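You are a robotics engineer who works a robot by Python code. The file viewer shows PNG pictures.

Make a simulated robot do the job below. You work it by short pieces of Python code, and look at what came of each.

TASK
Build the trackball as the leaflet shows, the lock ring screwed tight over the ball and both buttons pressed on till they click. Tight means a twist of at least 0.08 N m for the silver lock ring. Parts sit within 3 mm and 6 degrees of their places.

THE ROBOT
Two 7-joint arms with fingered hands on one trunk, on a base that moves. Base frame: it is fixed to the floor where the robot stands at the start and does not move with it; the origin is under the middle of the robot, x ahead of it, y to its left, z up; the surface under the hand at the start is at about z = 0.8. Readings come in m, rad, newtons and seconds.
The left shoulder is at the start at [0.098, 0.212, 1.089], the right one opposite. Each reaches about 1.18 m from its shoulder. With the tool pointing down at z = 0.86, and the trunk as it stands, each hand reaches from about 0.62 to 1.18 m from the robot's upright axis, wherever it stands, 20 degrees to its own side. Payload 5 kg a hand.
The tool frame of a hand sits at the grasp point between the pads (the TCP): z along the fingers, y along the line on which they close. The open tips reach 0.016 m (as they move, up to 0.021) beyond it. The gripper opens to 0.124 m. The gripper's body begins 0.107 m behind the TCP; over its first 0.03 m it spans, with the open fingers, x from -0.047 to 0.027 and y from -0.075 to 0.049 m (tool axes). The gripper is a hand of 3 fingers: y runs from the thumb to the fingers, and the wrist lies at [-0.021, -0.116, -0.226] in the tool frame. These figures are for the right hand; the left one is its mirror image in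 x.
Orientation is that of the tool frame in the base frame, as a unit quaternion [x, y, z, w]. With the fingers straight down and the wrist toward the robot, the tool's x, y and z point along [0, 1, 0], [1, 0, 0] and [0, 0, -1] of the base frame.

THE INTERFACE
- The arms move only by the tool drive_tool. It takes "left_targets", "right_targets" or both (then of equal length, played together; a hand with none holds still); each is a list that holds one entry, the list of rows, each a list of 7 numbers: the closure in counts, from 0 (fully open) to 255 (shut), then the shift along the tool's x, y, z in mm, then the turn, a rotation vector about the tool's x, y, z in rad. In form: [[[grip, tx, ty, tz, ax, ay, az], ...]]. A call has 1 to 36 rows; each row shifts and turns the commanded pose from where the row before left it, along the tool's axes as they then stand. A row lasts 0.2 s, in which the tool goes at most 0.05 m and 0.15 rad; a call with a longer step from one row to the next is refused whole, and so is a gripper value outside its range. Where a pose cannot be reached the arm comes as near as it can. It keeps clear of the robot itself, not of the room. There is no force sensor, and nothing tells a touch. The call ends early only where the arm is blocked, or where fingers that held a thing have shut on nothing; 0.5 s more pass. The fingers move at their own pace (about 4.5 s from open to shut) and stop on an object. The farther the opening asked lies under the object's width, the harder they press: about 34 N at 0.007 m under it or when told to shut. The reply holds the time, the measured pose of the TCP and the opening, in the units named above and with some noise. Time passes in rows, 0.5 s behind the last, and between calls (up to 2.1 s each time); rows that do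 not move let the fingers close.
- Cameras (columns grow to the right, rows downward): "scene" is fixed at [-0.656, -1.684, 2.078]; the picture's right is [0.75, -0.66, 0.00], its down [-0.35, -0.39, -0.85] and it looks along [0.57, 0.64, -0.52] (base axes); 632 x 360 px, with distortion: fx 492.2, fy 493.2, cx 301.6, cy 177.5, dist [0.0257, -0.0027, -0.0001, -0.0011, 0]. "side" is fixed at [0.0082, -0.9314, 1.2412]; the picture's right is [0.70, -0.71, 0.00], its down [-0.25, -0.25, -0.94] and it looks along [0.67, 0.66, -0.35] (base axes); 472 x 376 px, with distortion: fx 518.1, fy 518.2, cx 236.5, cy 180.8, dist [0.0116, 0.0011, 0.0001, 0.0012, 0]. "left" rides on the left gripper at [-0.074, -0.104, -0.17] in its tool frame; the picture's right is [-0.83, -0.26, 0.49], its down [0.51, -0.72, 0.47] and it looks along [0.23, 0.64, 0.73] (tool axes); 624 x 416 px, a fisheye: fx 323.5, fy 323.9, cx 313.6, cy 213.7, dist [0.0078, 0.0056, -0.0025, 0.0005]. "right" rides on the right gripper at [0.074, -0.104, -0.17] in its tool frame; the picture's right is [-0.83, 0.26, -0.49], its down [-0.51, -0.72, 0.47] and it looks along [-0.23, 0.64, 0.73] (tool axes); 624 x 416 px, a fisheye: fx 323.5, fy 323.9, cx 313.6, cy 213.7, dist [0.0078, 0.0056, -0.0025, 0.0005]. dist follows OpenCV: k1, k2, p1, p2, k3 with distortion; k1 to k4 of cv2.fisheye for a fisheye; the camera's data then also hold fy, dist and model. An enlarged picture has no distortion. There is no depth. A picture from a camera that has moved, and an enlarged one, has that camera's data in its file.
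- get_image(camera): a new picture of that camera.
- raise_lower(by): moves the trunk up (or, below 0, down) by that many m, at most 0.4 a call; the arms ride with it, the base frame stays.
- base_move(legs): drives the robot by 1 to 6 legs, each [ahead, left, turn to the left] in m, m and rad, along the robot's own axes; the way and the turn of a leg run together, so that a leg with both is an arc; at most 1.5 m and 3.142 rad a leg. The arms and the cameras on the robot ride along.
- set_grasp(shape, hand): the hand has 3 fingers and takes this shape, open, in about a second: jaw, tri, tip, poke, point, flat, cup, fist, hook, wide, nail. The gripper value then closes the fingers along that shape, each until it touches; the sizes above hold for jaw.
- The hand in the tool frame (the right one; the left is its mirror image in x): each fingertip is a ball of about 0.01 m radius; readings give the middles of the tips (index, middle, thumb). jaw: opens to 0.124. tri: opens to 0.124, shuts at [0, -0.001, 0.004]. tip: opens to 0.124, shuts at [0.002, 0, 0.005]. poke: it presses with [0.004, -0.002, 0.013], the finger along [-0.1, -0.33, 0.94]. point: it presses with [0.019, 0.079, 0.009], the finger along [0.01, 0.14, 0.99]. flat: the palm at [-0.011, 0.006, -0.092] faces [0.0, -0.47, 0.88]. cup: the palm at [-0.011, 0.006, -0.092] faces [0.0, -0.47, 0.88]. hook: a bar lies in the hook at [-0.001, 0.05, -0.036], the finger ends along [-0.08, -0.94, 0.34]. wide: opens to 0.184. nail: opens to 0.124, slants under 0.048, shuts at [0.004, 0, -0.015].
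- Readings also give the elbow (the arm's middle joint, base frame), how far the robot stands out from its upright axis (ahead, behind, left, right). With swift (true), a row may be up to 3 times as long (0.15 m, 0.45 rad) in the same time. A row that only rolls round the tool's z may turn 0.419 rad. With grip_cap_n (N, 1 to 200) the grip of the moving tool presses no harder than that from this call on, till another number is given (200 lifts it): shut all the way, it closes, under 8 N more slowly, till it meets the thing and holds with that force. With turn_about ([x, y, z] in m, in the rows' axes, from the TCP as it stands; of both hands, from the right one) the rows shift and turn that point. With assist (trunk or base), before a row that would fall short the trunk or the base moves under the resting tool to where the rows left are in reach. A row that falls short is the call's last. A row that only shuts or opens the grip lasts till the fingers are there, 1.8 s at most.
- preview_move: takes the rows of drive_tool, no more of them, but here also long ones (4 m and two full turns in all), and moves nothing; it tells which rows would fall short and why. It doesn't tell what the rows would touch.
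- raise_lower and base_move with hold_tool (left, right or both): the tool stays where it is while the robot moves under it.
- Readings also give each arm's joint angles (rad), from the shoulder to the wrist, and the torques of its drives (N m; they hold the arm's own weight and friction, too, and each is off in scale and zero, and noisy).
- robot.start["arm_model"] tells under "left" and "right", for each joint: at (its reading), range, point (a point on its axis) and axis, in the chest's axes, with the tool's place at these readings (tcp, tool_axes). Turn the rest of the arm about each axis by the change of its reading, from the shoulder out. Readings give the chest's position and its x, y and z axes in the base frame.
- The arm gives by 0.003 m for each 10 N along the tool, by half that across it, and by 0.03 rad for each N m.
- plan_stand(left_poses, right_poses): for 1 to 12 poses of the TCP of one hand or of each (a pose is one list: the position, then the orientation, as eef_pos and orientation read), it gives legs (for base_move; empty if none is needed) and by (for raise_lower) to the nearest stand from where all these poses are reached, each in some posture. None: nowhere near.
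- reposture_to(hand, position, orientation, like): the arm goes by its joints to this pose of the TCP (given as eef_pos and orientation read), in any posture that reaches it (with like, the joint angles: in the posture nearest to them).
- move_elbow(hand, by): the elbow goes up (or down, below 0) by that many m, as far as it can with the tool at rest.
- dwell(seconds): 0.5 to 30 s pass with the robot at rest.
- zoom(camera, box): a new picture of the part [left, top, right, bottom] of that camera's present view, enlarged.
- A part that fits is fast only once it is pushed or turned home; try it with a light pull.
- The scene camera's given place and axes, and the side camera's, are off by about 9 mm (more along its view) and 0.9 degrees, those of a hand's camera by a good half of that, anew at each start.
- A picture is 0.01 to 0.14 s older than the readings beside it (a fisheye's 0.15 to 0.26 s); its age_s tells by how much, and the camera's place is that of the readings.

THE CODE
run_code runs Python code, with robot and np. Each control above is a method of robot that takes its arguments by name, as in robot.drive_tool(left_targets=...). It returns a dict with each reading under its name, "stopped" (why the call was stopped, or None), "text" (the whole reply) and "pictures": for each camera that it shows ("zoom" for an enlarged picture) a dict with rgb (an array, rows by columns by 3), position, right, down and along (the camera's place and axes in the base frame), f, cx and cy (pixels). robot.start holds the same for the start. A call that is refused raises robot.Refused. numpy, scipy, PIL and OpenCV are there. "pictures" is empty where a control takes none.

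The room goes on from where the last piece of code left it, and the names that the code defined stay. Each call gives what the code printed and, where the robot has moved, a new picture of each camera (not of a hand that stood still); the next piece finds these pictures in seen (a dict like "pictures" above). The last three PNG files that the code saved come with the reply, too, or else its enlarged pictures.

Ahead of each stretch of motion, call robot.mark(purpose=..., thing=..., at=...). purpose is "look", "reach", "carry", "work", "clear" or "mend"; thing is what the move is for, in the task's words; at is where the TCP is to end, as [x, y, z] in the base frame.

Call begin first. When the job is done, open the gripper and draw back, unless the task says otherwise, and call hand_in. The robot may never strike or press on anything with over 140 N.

Request:
begin()

```text
The code runs in /workdir/runs/start0.
clock: 0.0
left_eef_pos: [0.8322, -0.0306, 1.0778]
left_orientation: [0.707, 0.707, 0.0, 0.001]
left_width: 0.1239
left_shape: jaw
left_fingertips: [[-0.0086, 0.0716, 0.0035], [0.0157, 0.0709, 0.0043], [-0.0003, -0.0716, 0.0017]]
left_joint angles: [1.929, 0.157, -0.682, 1.611, 0.56, -2.011, 0.766]
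left_joint torques: [46.73, -1.36, 9.17, 3.51, -1.26, 0.9, 0.47]
left_elbow: [0.5625, 0.2648, 0.9927]
right_eef_pos: [0.5951, -0.6137, 1.1083]
right_orientation: [0.707, 0.707, -0.001, 0.0]
right_width: 0.124
right_shape: jaw
right_fingertips: [[0.0086, 0.0705, 0.0035], [-0.0159, 0.0722, 0.0056], [0.0005, -0.0722, 0.0021]]
right_joint angles: [1.122, 1.997, -0.307, 1.829, 1.909, -1.037, 0.133]
right_joint torques: [10.25, 33.06, 19.94, -7.29, 0.1, 1.32, -0.1]
right_elbow: [0.0393, -0.6508, 1.27]
trunk travel left (down, up): [-0.278, 0.286]
robot x, y, heading: [0.0011, 0.0007, -0.002]
stands out: [0.927, 0.297, 0.349, 0.741]
chest position: [0.0812, -0.0006, 1.1006]
chest axes: [[0.8088, 0.0, -0.5882], [0.0, 1.0, 0.0], [0.5882, 0.0, 0.8088]]
at 0 s; pictures: scene, right, left, side
```

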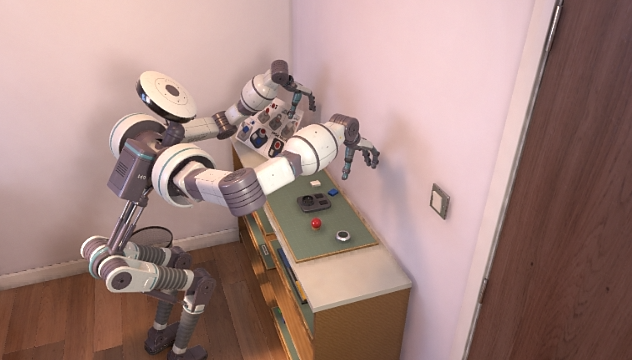

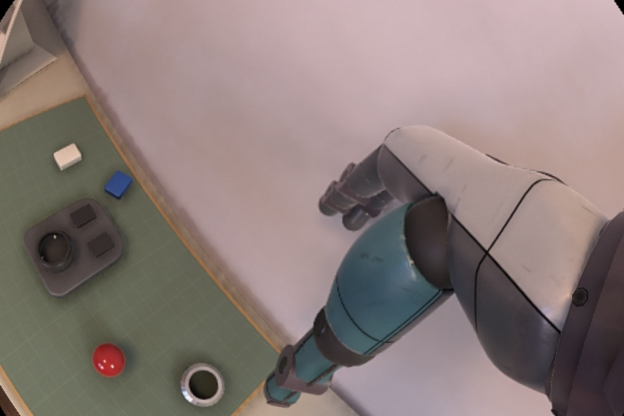

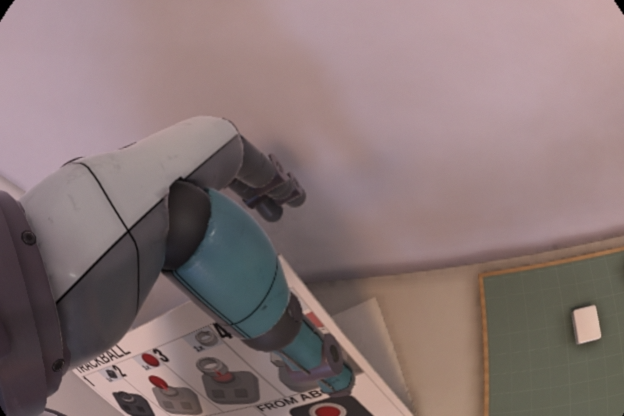

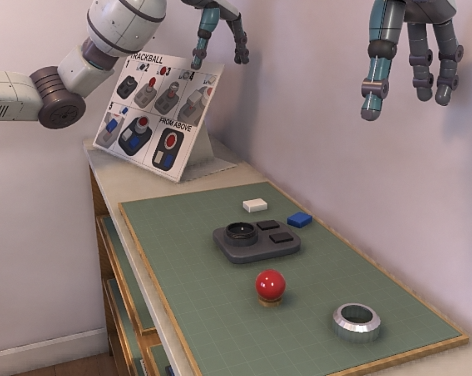

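```python
from PIL import Image
import cv2
def save(p,name):
    Image.fromarray(p['rgb']).save(name)
r=robot.zoom(camera='side',box=[90,45,230,190]); z=r['pictures']['zoom']; print({k:v for k,v in z.items() if k!='rgb'}, z['rgb'].shape); save(z,'a.png')
r=robot.zoom(camera='side',box=[195,185,335,315]); z=r['pictures']['zoom'];  save(z,'b.png')
r=robot.zoom(camera='right',box=[10,130,180,310]); z=r['pictures']['zoom'];  save(z,'c.png')
print(robot.start.keys())
print(robot.start['arm_model'])
```

```text
{'position': array([ 0.0082, -0.9314,  1.2412]), 'right': array([ 0.7027, -0.7115,  0.    ]), 'down': array([-0.252 , -0.2489, -0.9352]), 'along': array([ 0.6654,  0.6571, -0.3541]), 'f': 1345.4, 'cx': 434.5, 'cy': 352.3, 'age_s': 0.039} (376, 472, 3)
dict_keys(['stopped', 'text', 'clock', 'left_eef_pos', 'left_orientation', 'left_width', 'left_shape', 'left_fingertips', 'left_joint angles', 'left_joint torques', 'left_elbow', 'right_eef_pos', 'right_orientation', 'right_width', 'right_shape', 'right_fingertips', 'right_joint angles', 'right_joint torques', 'right_elbow', 'trunk travel left (down, up)', 'robot x, y, heading', 'stands out', 'chest position', 'chest axes', 'pictures', 'arm_model'])
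{'left': {'at': [1.92929, 0.15743, -0.68173, 1.61042, 0.55938, -2.0101, 0.76707], 'range': [[-1.15192, 2.96706], [-0.40143, 2.56563], [-2.56563, 2.56563], [0.03491, 2.51327], [-2.86234, 2.86234], [-2.00713, 2.00713], [-3.00197, 3.00197]], 'point': [[0.02, 0.1279, 0.0], [0.02, 0.2117, 0.0], [0.1527, 0.2342, 0.0497], [0.456, 0.2644, 0.1932], [0.4583, 0.1804, 0.3123], [0.3933, -0.0083, 0.5367], [0.4459, -0.0082, 0.5207]], 'axis': [[0.0, -1.0, 0.0], [-0.3509, 0.0, 0.9364], [-0.9248, -0.1568, -0.3466], [0.3352, -0.7668, -0.5474], [0.2164, 0.6281, -0.7474], [-0.2026, -0.72, -0.6637], [-0.9564, -0.0001, 0.292]], 'slides': [False, False, False, False, False, False, False], 'tcp': [0.6196, -0.0296, 0.4224], 'tool_axes': [[-0.0001, 1.0, 0.0], [0.8088, 0.0001, 0.5881], [0.5881, 0.0, -0.8088]]}, 'right': {'at': [1.12172, 1.99718, -0.30735, 1.8298, 1.91009, -1.03725, 0.1323], 'range': [[-1.15192, 2.96706], [-0.40143, 2.56563], [-2.56563, 2.56563], [0.03491, 2.51327], [-2.86234, 2.86234], [-2.00713, 2.00713], [-3.00197, 3.00197]], 'point': [[0.02, -0.128, 0.0], [0.02, -0.2117, 0.0], [-0.0335, -0.3424, 0.0258], [-0.1345, -0.6518, 0.1124], [-0.0374, -0.6687, 0.2199], [0.1834, -0.635, 0.4206], [0.236, -0.6351, 0.4046]], 'axis': [[0.0, -1.0, 0.0], [-0.4342, 0.0, -0.9008], [-0.3725, -0.9105, 0.1796], [-0.6504, 0.3942, 0.6493], [0.7353, 0.1123, 0.6684], [0.0368, -0.9913, 0.1261], [0.9567, -0.0016, -0.2911]], 'slides': [False, False, False, False, False, False, False], 'tcp': [0.4098, -0.614, 0.3065], 'tool_axes': [[0.0017, 1.0, 0.0001], [0.8082, -0.0014, 0.5888], [0.5888, -0.0009, -0.8083]]}}
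at 0 s; pictures: a.png, b.png, c.png
```

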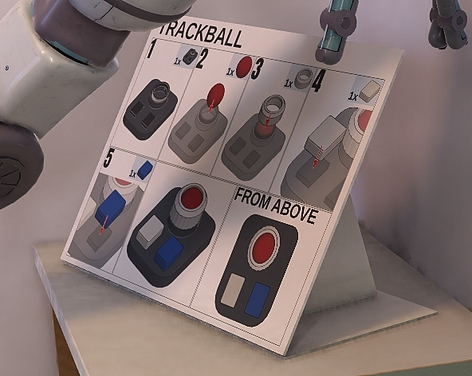

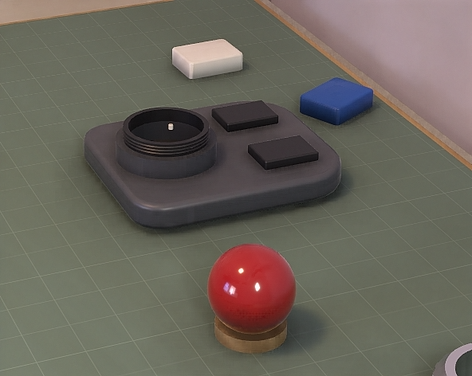

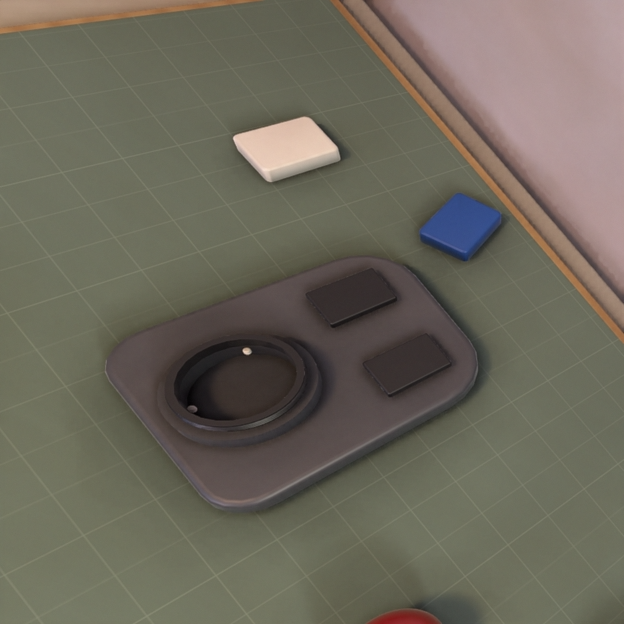

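```python
def zoom(cam,box,name=None,scale=1):
    z=robot.zoom(camera=cam,box=box)['pictures']['zoom']
    if name:
        im=Image.fromarray(z['rgb'])
        if scale!=1: im=im.resize((int(im.width*scale),int(im.height*scale)),Image.LANCZOS)
        im.save(name)
    return z
z=zoom('side',[110,50,185,115],'a.png',2)
z=zoom('side',[155,60,230,130],'b.png',2)
z=zoom('side',[95,100,205,185],'c.png',2)
```

```text
at 0 s; pictures: a.png, b.png, c.png
```

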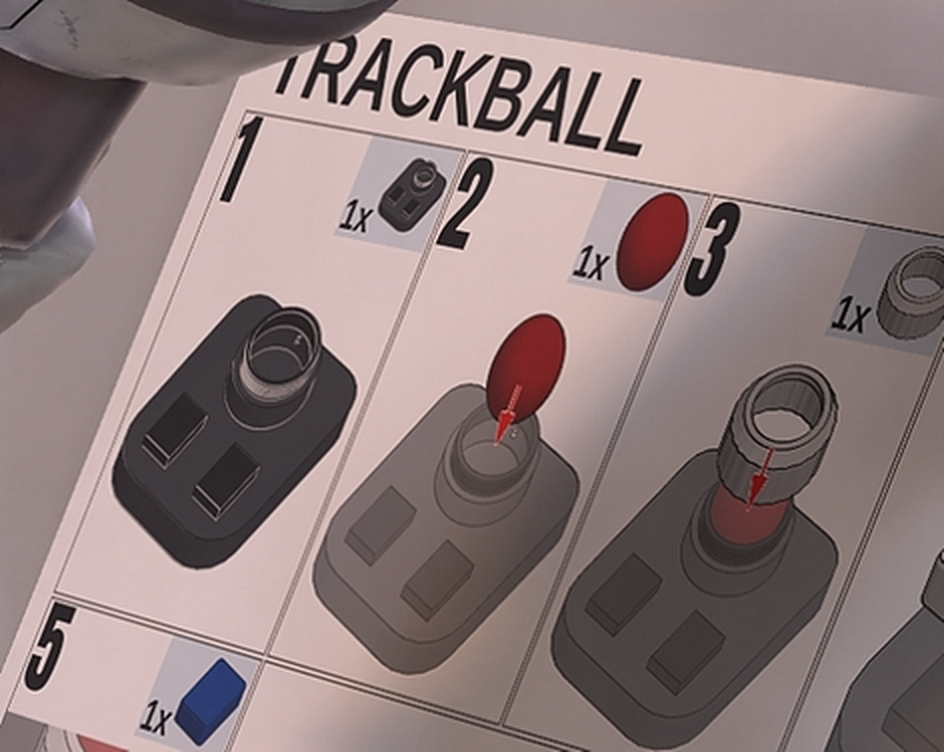

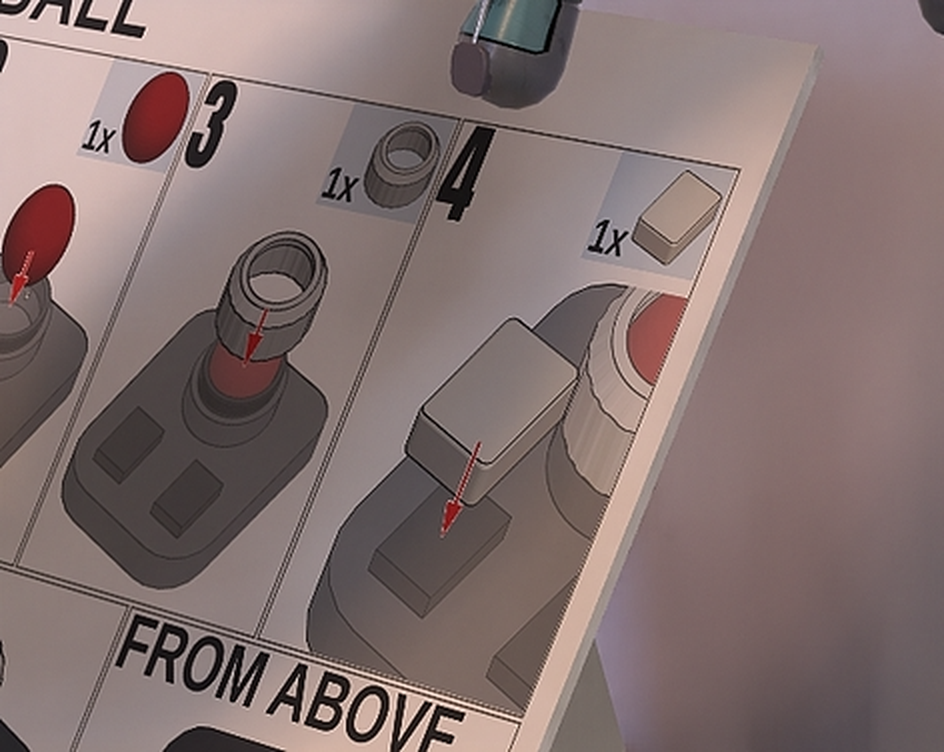

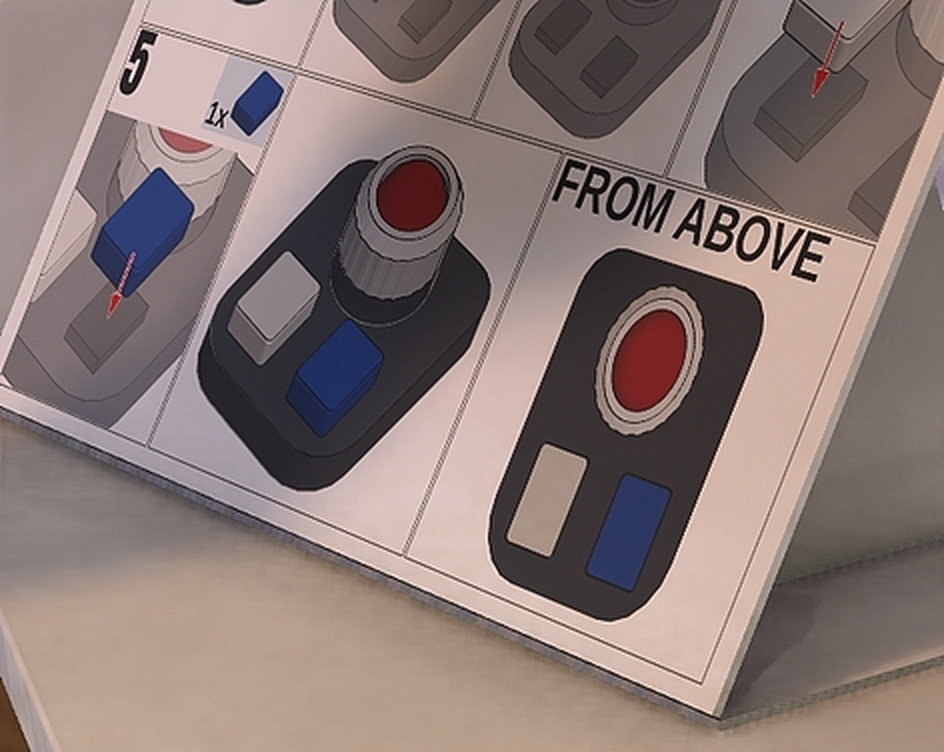

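```python
z=zoom('left',[70,310,270,416],'a.png',1.5)
z=zoom('side',[320,285,395,355],'b.png',2)
z=zoom('right',[165,345,240,416],'c.png',1.5)
```

```text
at 0 s; pictures: a.png, b.png, c.png
```

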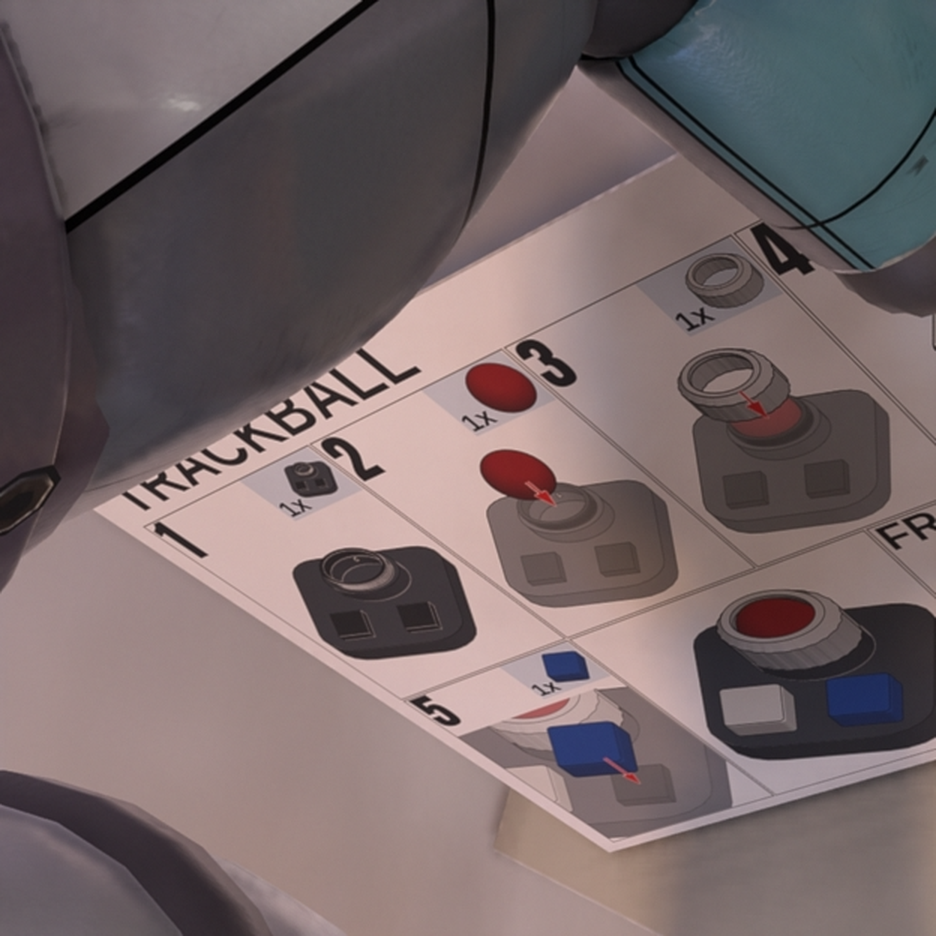

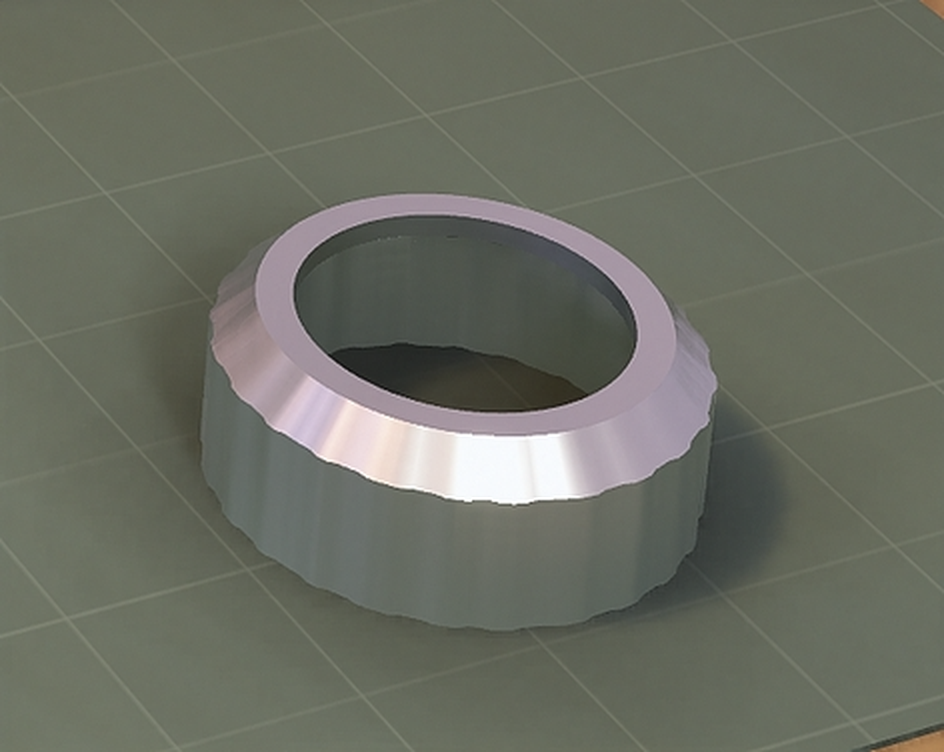

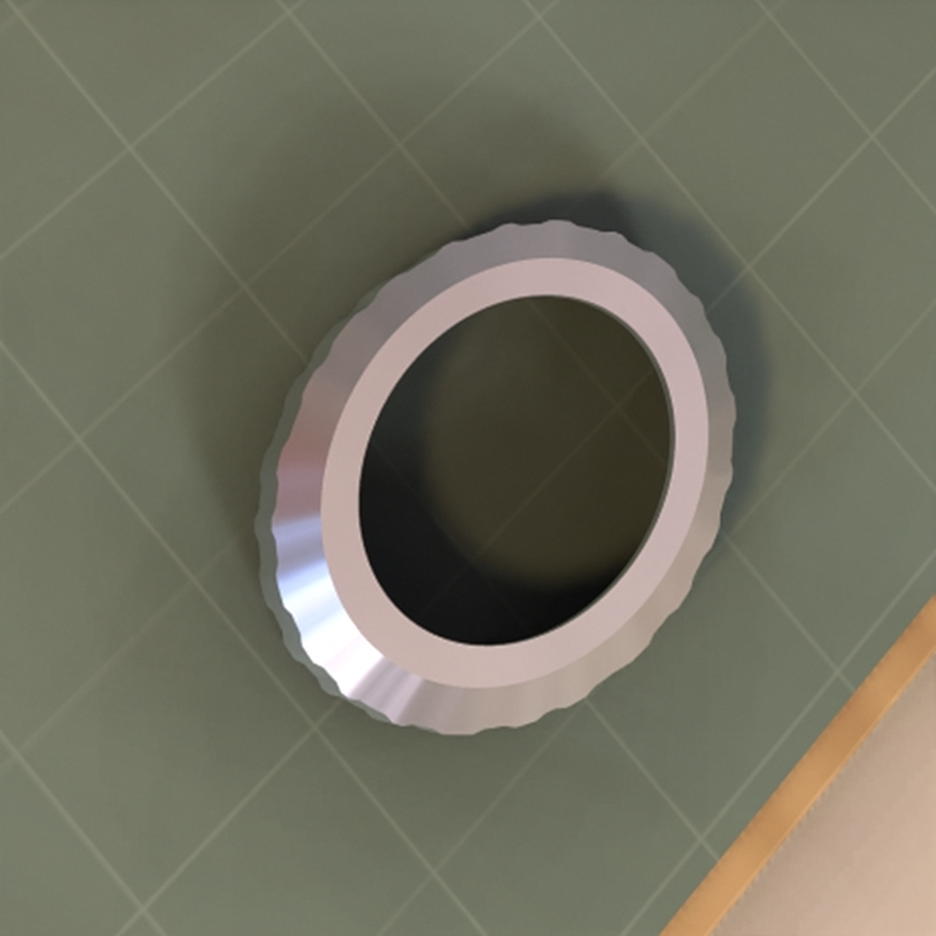

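```python
from scipy.spatial.transform import Rotation as Rot
from scipy.optimize import least_squares
np.set_printoptions(precision=4,suppress=True,linewidth=150)
def meta(p): return {k:v for k,v in p.items() if k!='rgb'}
for k,p in robot.start['pictures'].items(): print(k,meta(p))
Z={}
Z['s_h']=zoom('side',[205,205,310,280],'a.png',2)
Z['r_h']=zoom('right',[15,190,135,305],'b.png',1.5)
Z['s_b']=zoom('side',[235,180,320,240],'c.png',2)
for k in Z: print(k,meta(Z[k]),Z[k]['rgb'].shape)
```

```text
scene {'position': array([-0.656, -1.684,  2.078]), 'right': array([ 0.7474, -0.6643,  0.    ]), 'down': array([-0.3453, -0.3885, -0.8543]), 'along': array([ 0.5675,  0.6385, -0.5198]), 'f': 492.2, 'cx': 301.6, 'cy': 177.5, 'fy': 493.2, 'dist': array([ 0.0257, -0.0027, -0.0001, -0.0011,  0.    ]), 'model': 'radial', 'age_s': 0.042}
right {'position': array([ 0.4923, -0.5396,  1.2791]), 'right': array([ 0.2602, -0.8304,  0.4927]), 'down': array([-0.7217, -0.5062, -0.4721]), 'along': array([ 0.6415, -0.2327, -0.731 ]), 'f': 323.5, 'cx': 313.6, 'cy': 213.7, 'fy': 323.9, 'dist': array([ 0.0078,  0.0056, -0.0025,  0.0005]), 'model': 'fisheye', 'age_s': 0.222}
left {'position': array([ 0.7286, -0.1043,  1.248 ]), 'right': array([-0.2606, -0.8302, -0.4927]), 'down': array([-0.722 ,  0.5064, -0.4715]), 'along': array([ 0.641 ,  0.2327, -0.7314]), 'f': 323.5, 'cx': 313.6, 'cy': 213.7, 'fy': 323.9, 'dist': array([ 0.0078,  0.0056, -0.0025,  0.0005]), 'model': 'fisheye', 'age_s': 0.206}
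side {'position': array([ 0.0082, -0.9314,  1.2412]), 'right': array([ 0.7027, -0.7115,  0.    ]), 'down': array([-0.252 , -0.2489, -0.9352]), 'along': array([ 0.6654,  0.6571, -0.3541]), 'f': 518.1, 'cx': 236.5, 'cy': 180.8, 'fy': 518.2, 'dist': array([0.0116, 0.0011, 0.0001, 0.0012, 0.    ]), 'model': 'radial', 'age_s': 0.039}
s_h {'position': array([ 0.0082, -0.9314,  1.2412]), 'right': array([ 0.7027, -0.7115,  0.    ]), 'down': array([-0.252 , -0.2489, -0.9352]), 'along': array([ 0.6654,  0.6571, -0.3541]), 'f': 2329.9, 'cx': 141.5, 'cy': -89.2, 'age_s': 0.039} (376, 472, 3)
r_h {'position': array([ 0.4923, -0.5396,  1.2791]), 'right': array([ 0.2602, -0.8304,  0.4927]), 'down': array([-0.7217, -0.5062, -0.4721]), 'along': array([ 0.6415, -0.2327, -0.731 ]), 'f': 846.5, 'cx': 1144.6, 'cy': 180.8, 'age_s': 0.222} (624, 624, 3)
s_b {'position': array([ 0.0082, -0.9314,  1.2412]), 'right': array([ 0.7027, -0.7115,  0.    ]), 'down': array([-0.252 , -0.2489, -0.9352]), 'along': array([ 0.6654,  0.6571, -0.3541]), 'f': 2879.4, 'cx': 8.2, 'cy': 26.0, 'age_s': 0.039} (376, 472, 3)
at 0 s; pictures: a.png, b.png, c.png
```

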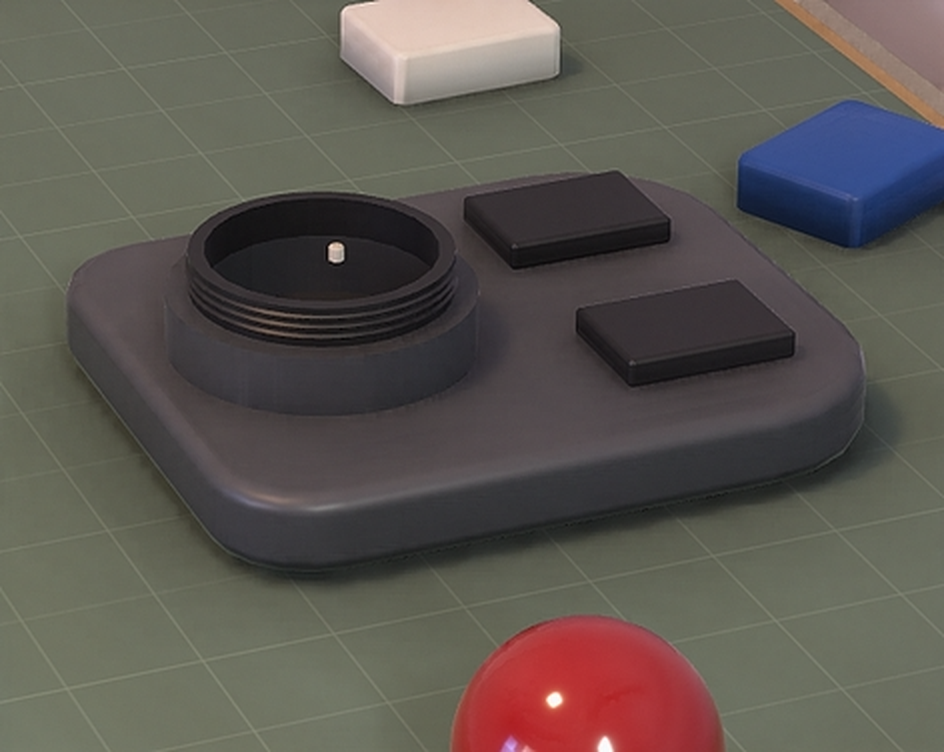

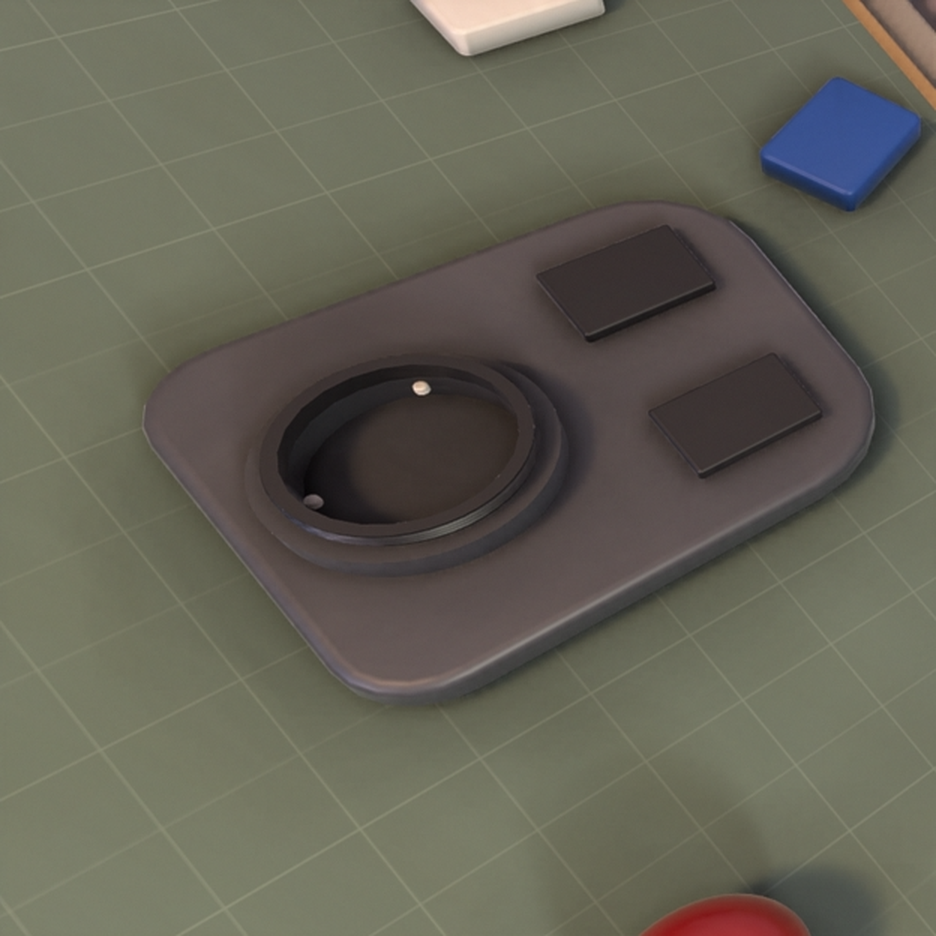

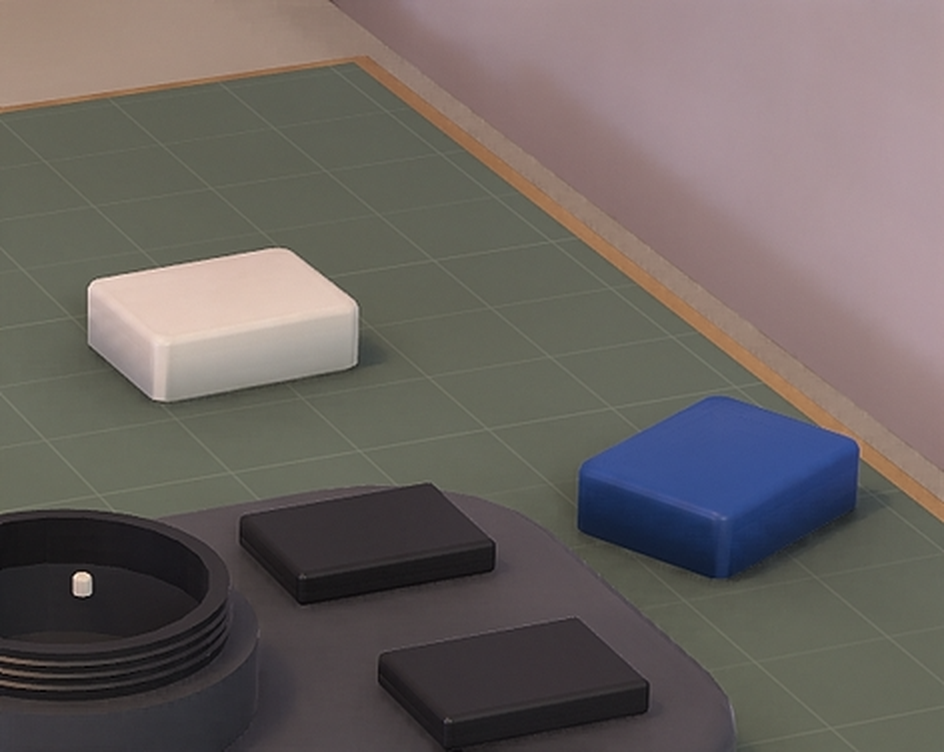

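```python
def Rc(p): return np.stack([p['right'],p['down'],p['along']],1)
def ray(p,u,v):
    if 'model' in p:
        K=np.array([[p['f'],0,p['cx']],[0,p['fy'],p['cy']],[0,0,1]])
        pt=np.array([[[u,v]]],float)
        if p['model']=='fisheye': x,y=cv2.fisheye.undistortPoints(pt,K,np.array(p['dist']))[0,0]
        else: x,y=cv2.undistortPoints(pt,K,np.array(p['dist']))[0,0]
    else:
        x,y=(u-p['cx'])/p['f'],(v-p['cy'])/p['f']
    d=Rc(p)@np.array([x,y,1.]); return np.array(p['position']),d/np.linalg.norm(d)
def proj(p,X):
    X=np.asarray(X,float); c=(X-p['position'])@Rc(p)
    x=c[...,0]/c[...,2]; y=c[...,1]/c[...,2]
    if 'model' in p:
        k=p['dist']
        if p['model']=='fisheye':
            r=np.hypot(c[...,0],c[...,1])+1e-12; th=np.arctan2(r,c[...,2]); td=th*(1+k[0]*th**2+k[1]*th**4+k[2]*th**6+k[3]*th**8)
            x=c[...,0]/r*td; y=c[...,1]/r*td
        else:
            r2=x*x+y*y; s=1+k[0]*r2+k[1]*r2*r2+k[4]*r2**3
            x,y=x*s+2*k[2]*x*y+k[3]*(r2+2*x*x), y*s+k[2]*(r2+2*y*y)+2*k[3]*x*y
        return np.stack([p['f']*x+p['cx'],p['fy']*y+p['cy']],-1)
    return np.stack([p['f']*x+p['cx'],p['f']*y+p['cy']],-1)
def tri(*rays):
    A=np.zeros((3,3));b=np.zeros(3)
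    for o,d in rays:
        M=np.eye(3)-np.outer(d,d);A+=M;b+=M@o
    X=np.linalg.solve(A,b)
    return X,[round(float(np.linalg.norm(np.cross(X-o,d)))*1000,1) for o,d in rays]
def onz(p,u,v,z):
    o,d=ray(p,u,v); return o+d*(z-o[2])/d[2]
prs=[((336,245),(421,385)),((464,198),(538,275)),((617,171),(669,225)),((670,218),(715,282)),((515,248),(589,335)),((577,310),(650,412)),((736,281),(774,353)),((795,331),(821,410)),((632,363),(702,472))]
for a,b in prs:
    print(tri(ray(Z['s_h'],a[0]/2,a[1]/2),ray(Z['r_h'],b[0]/1.5,b[1]/1.5)))
P0=robot.start['pictures']
print('ball',tri(ray(P0['side'],270.5,285),ray(P0['right'],109,359),ray(P0['scene'],316,222)))
print('ring',tri(ray(P0['side'],357,314),ray(P0['right'],203,384),ray(P0['scene'],343,234)))
print('white',tri(ray(P0['side'],255,202),ray(P0['right'],67,155),ray(P0['left'],587,324)))
print('corner',tri(ray(P0['side'],268,181),ray(P0['right'],86,96),ray(P0['left'],483,276)))
Z['r_w']=zoom('right',[0,80,300,416],'a.png',1.5)
Z['l_w']=zoom('left',[460,230,624,416],'b.png',1.5)
Z['c_w']=zoom('scene',[250,150,400,280],'c.png',2)
```

```text
(array([ 0.6038, -0.3485,  0.8377]), [6.9, 6.9])
(array([ 0.6458, -0.344 ,  0.832 ]), [7.2, 7.2])
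(array([ 0.6775, -0.3576,  0.8316]), [7.4, 7.4])
(array([ 0.6683, -0.3792,  0.8311]), [7.8, 7.8])
(array([ 0.6372, -0.3655,  0.8309]), [7.4, 7.4])
(array([ 0.625 , -0.3926,  0.8308]), [7.4, 7.4])
(array([ 0.657 , -0.4058,  0.8299]), [7.8, 7.8])
(array([ 0.6479, -0.4276,  0.8299]), [8.1, 8.1])
(array([ 0.6163, -0.4142,  0.8301]), [7.4, 7.4])
ball (array([ 0.5007, -0.4949,  0.8404]), [17.0, 1.1, 17.5])
ring (array([ 0.5297, -0.6207,  0.8375]), [17.3, 3.6, 14.5])
white (array([ 0.7318, -0.2534,  0.8155]), [12.7, 4.3, 8.7])
corner (array([ 0.8687, -0.1688,  0.8014]), [13.4, 3.9, 9.7])
at 0 s; pictures: a.png, b.png, c.png
```

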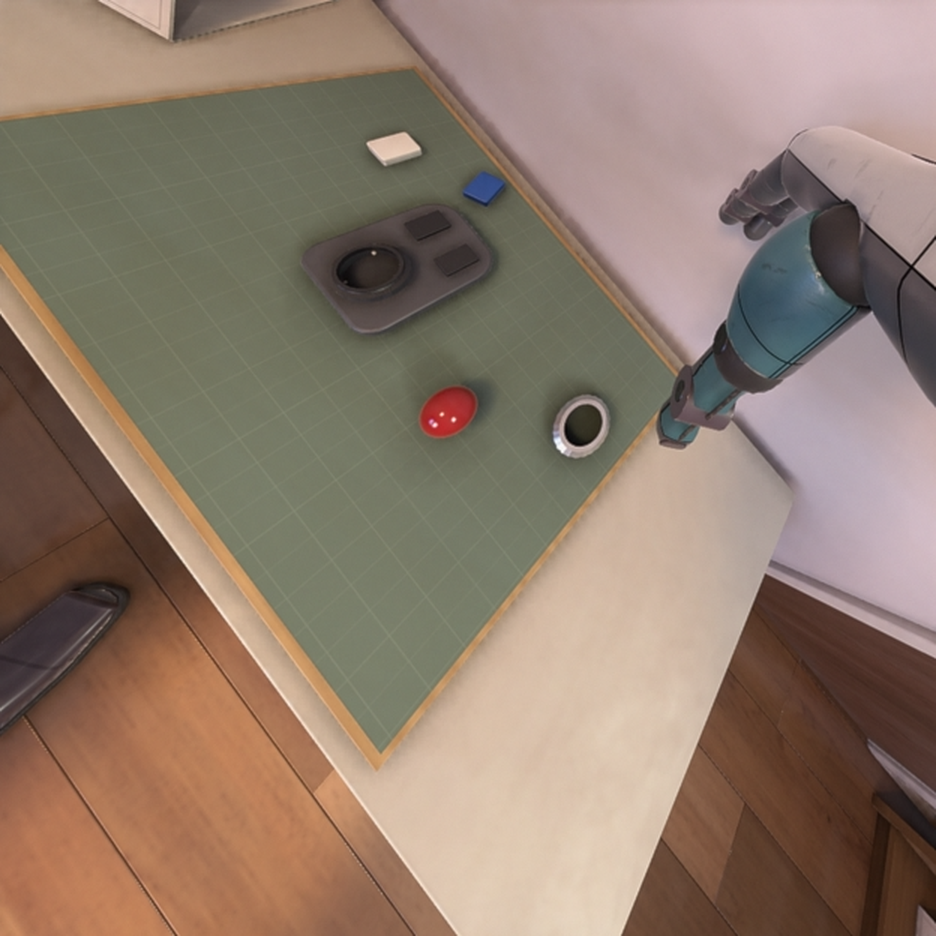

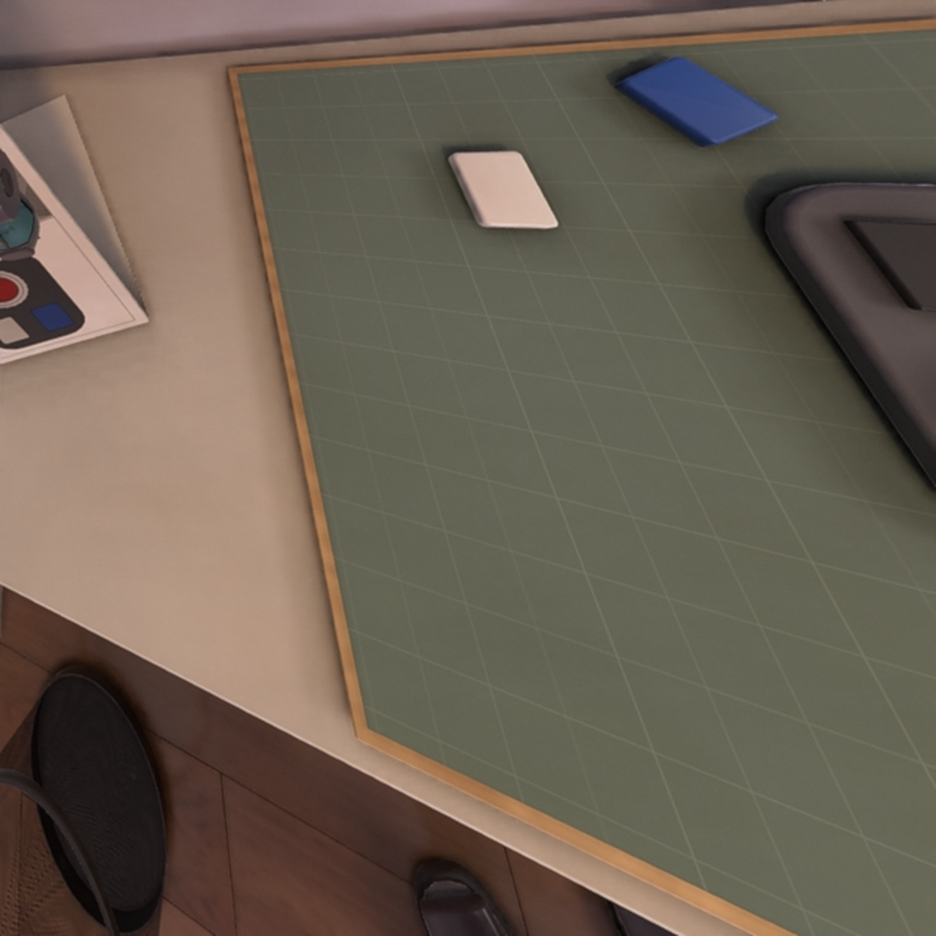

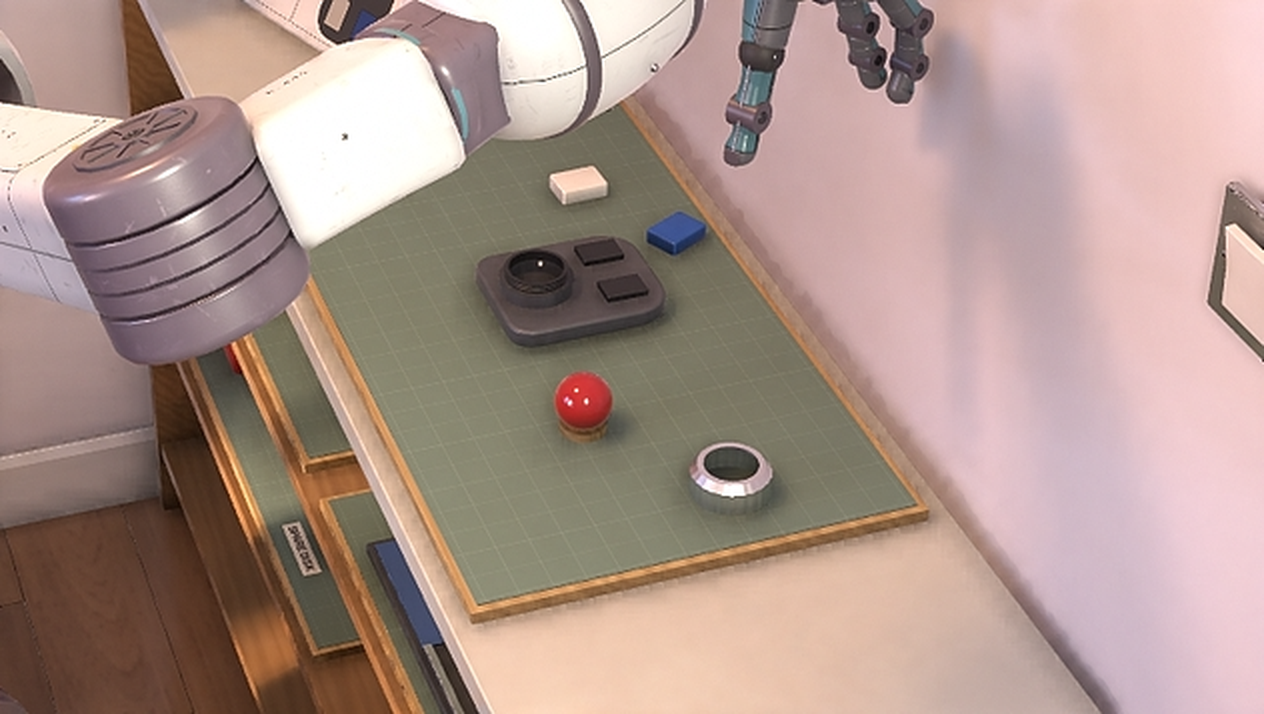

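```python
def rect(p,z,c,yaw,size,res):
    # top view: picture right = u axis (yaw), up = v axis
    nx,ny=int(size[0]/res),int(size[1]/res)
    a,b=np.meshgrid((np.arange(nx)-nx/2)*res,-(np.arange(ny)-ny/2)*res)
    X=np.stack([c[0]+a*np.cos(yaw)-b*np.sin(yaw),c[1]+a*np.sin(yaw)+b*np.cos(yaw),np.full_like(a,z)],-1)
    uv=proj(p,X).astype(np.float32)
    return cv2.remap(p['rgb'],uv[...,0],uv[...,1],cv2.INTER_CUBIC)
for n,p,pts,s in [('r',Z['r_w'],[(416,70),(381,753),(0,121),(0,246),(676,375)],1.5),('l',Z['l_w'],[(238,73),(367,728),(935,29)],1.5),('c',Z['c_w'],[(476,606),(916,504)],2),('s',Z['s_b'],[(357,63)],2)]:
    for u,v in pts: print(n,onz(p,u/s,v/s,0.805))
Z['s_w']=zoom('side',[110,170,472,376])
yaw=np.radians(-115)
ims=[rect(Z[k],0.805,(0.6,-0.38),yaw,(0.7,0.44),0.001) for k in ['r_w','l_w','c_w','s_w']]
Image.fromarray(np.vstack([np.hstack(ims[:2]),np.hstack(ims[2:])])).save('a.png')
```

```text
r [ 0.8589 -0.1719  0.805 ]
r [ 0.3076 -0.5901  0.805 ]
r [ 0.5797 -0.0488  0.805 ]
r [ 0.5006 -0.1461  0.805 ]
r [ 0.6249 -0.7153  0.805 ]
l [ 0.8592 -0.161   0.805 ]
l [ 0.5472 -0.0232  0.805 ]
l [ 0.7277 -0.4614  0.805 ]
c [ 0.3084 -0.5706  0.805 ]
c [ 0.6281 -0.7018  0.805 ]
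s [ 0.8741 -0.1782  0.805 ]
at 0 s; pictures: a.png
```

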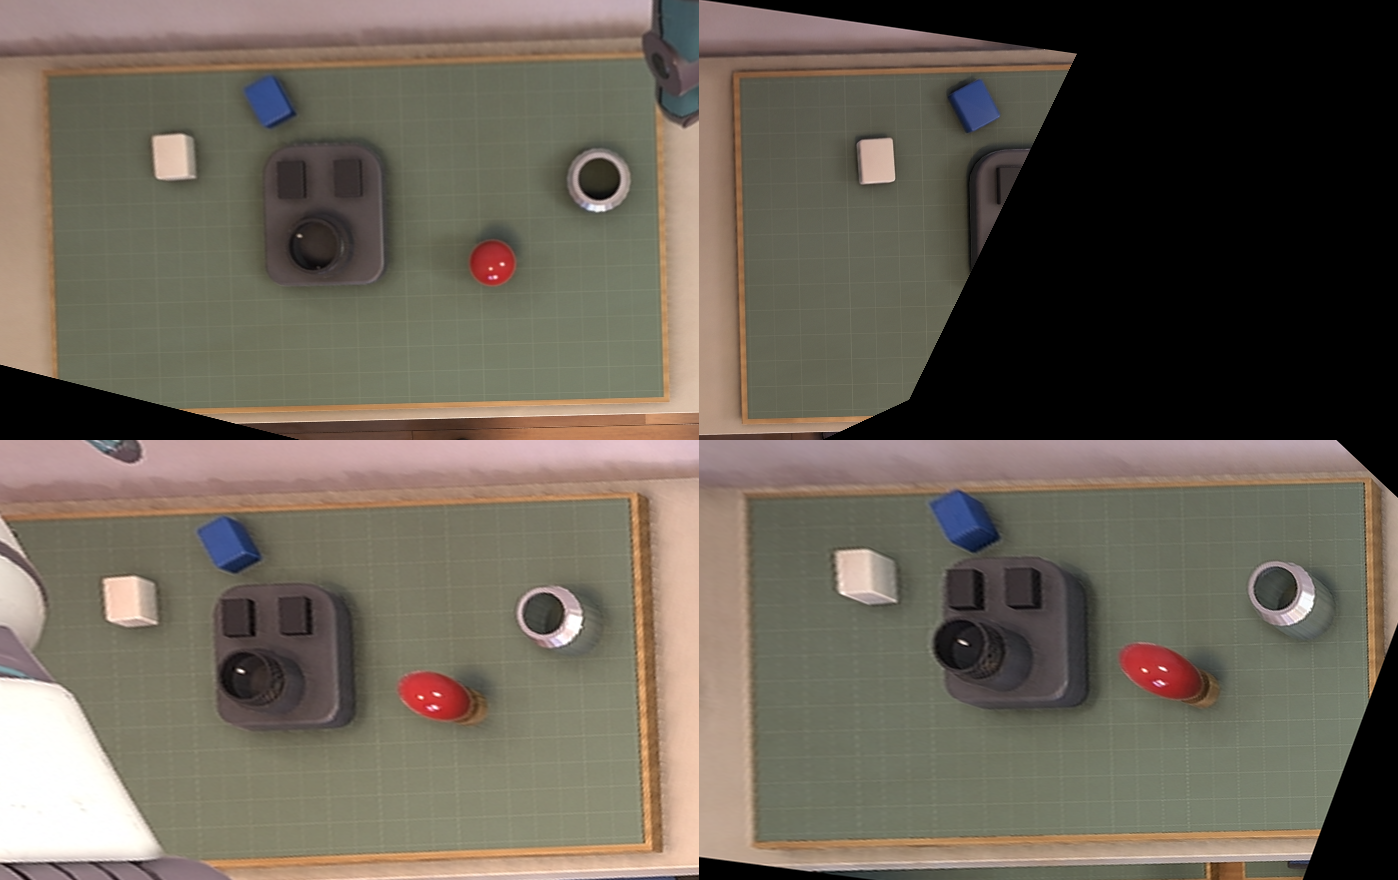

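```python
def tiles(cam,x0,y0,x1,y1,w,h):
    out=[]
    for y in np.linspace(y0,y1-h,int(np.ceil((y1-y0)/h))):
        for x in np.linspace(x0,x1-w,int(np.ceil((x1-x0)/w))):
            out.append(zoom(cam,[int(x),int(y),int(x+w),int(y+h)]))
    return out
T={}
T['right']=tiles('right',0,90,290,416,110,110)
T['left']=tiles('left',470,230,624,416,95,95)
T['side']=tiles('side',115,175,472,376,90,70)
T['scene']=tiles('scene',265,160,385,265,110,60)
def mosaic(ts,z,c,yaw,size,res):
    acc=None
    for p in ts:
        im=rect(p,z,c,yaw,size,res).astype(float)
        q=dict(p); m=np.zeros(p['rgb'].shape[:2],np.float32); m[3:-3,3:-3]=1; q['rgb']=m
        w=(rect(q,z,c,yaw,size,res)>0.999).astype(float)
        if acc is None: acc=im*w[...,None]; W=w
        else: acc+=im*w[...,None]; W=W+w
    return (acc/np.maximum(W,1e-6)[...,None]).clip(0,255).astype(np.uint8)
m=mosaic(T['right'],0.805,(0.585,-0.38),np.radians(-113.8),(0.66,0.38),0.0005)
g=m.astype(float).mean(2); hp=g-cv2.GaussianBlur(g,(0,0),4)
Image.fromarray((128+hp*15).clip(0,255).astype(np.uint8)).save('a.png')
m=mosaic(T['side'],0.805,(0.6,-0.39),np.radians(-113.8),(0.66,0.38),0.0005)
g=m.astype(float).mean(2); hp=g-cv2.GaussianBlur(g,(0,0),4)
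Image.fromarray((128+hp*15).clip(0,255).astype(np.uint8)).save('b.png')
```

```text
at 0 s; pictures: a.png, b.png
```

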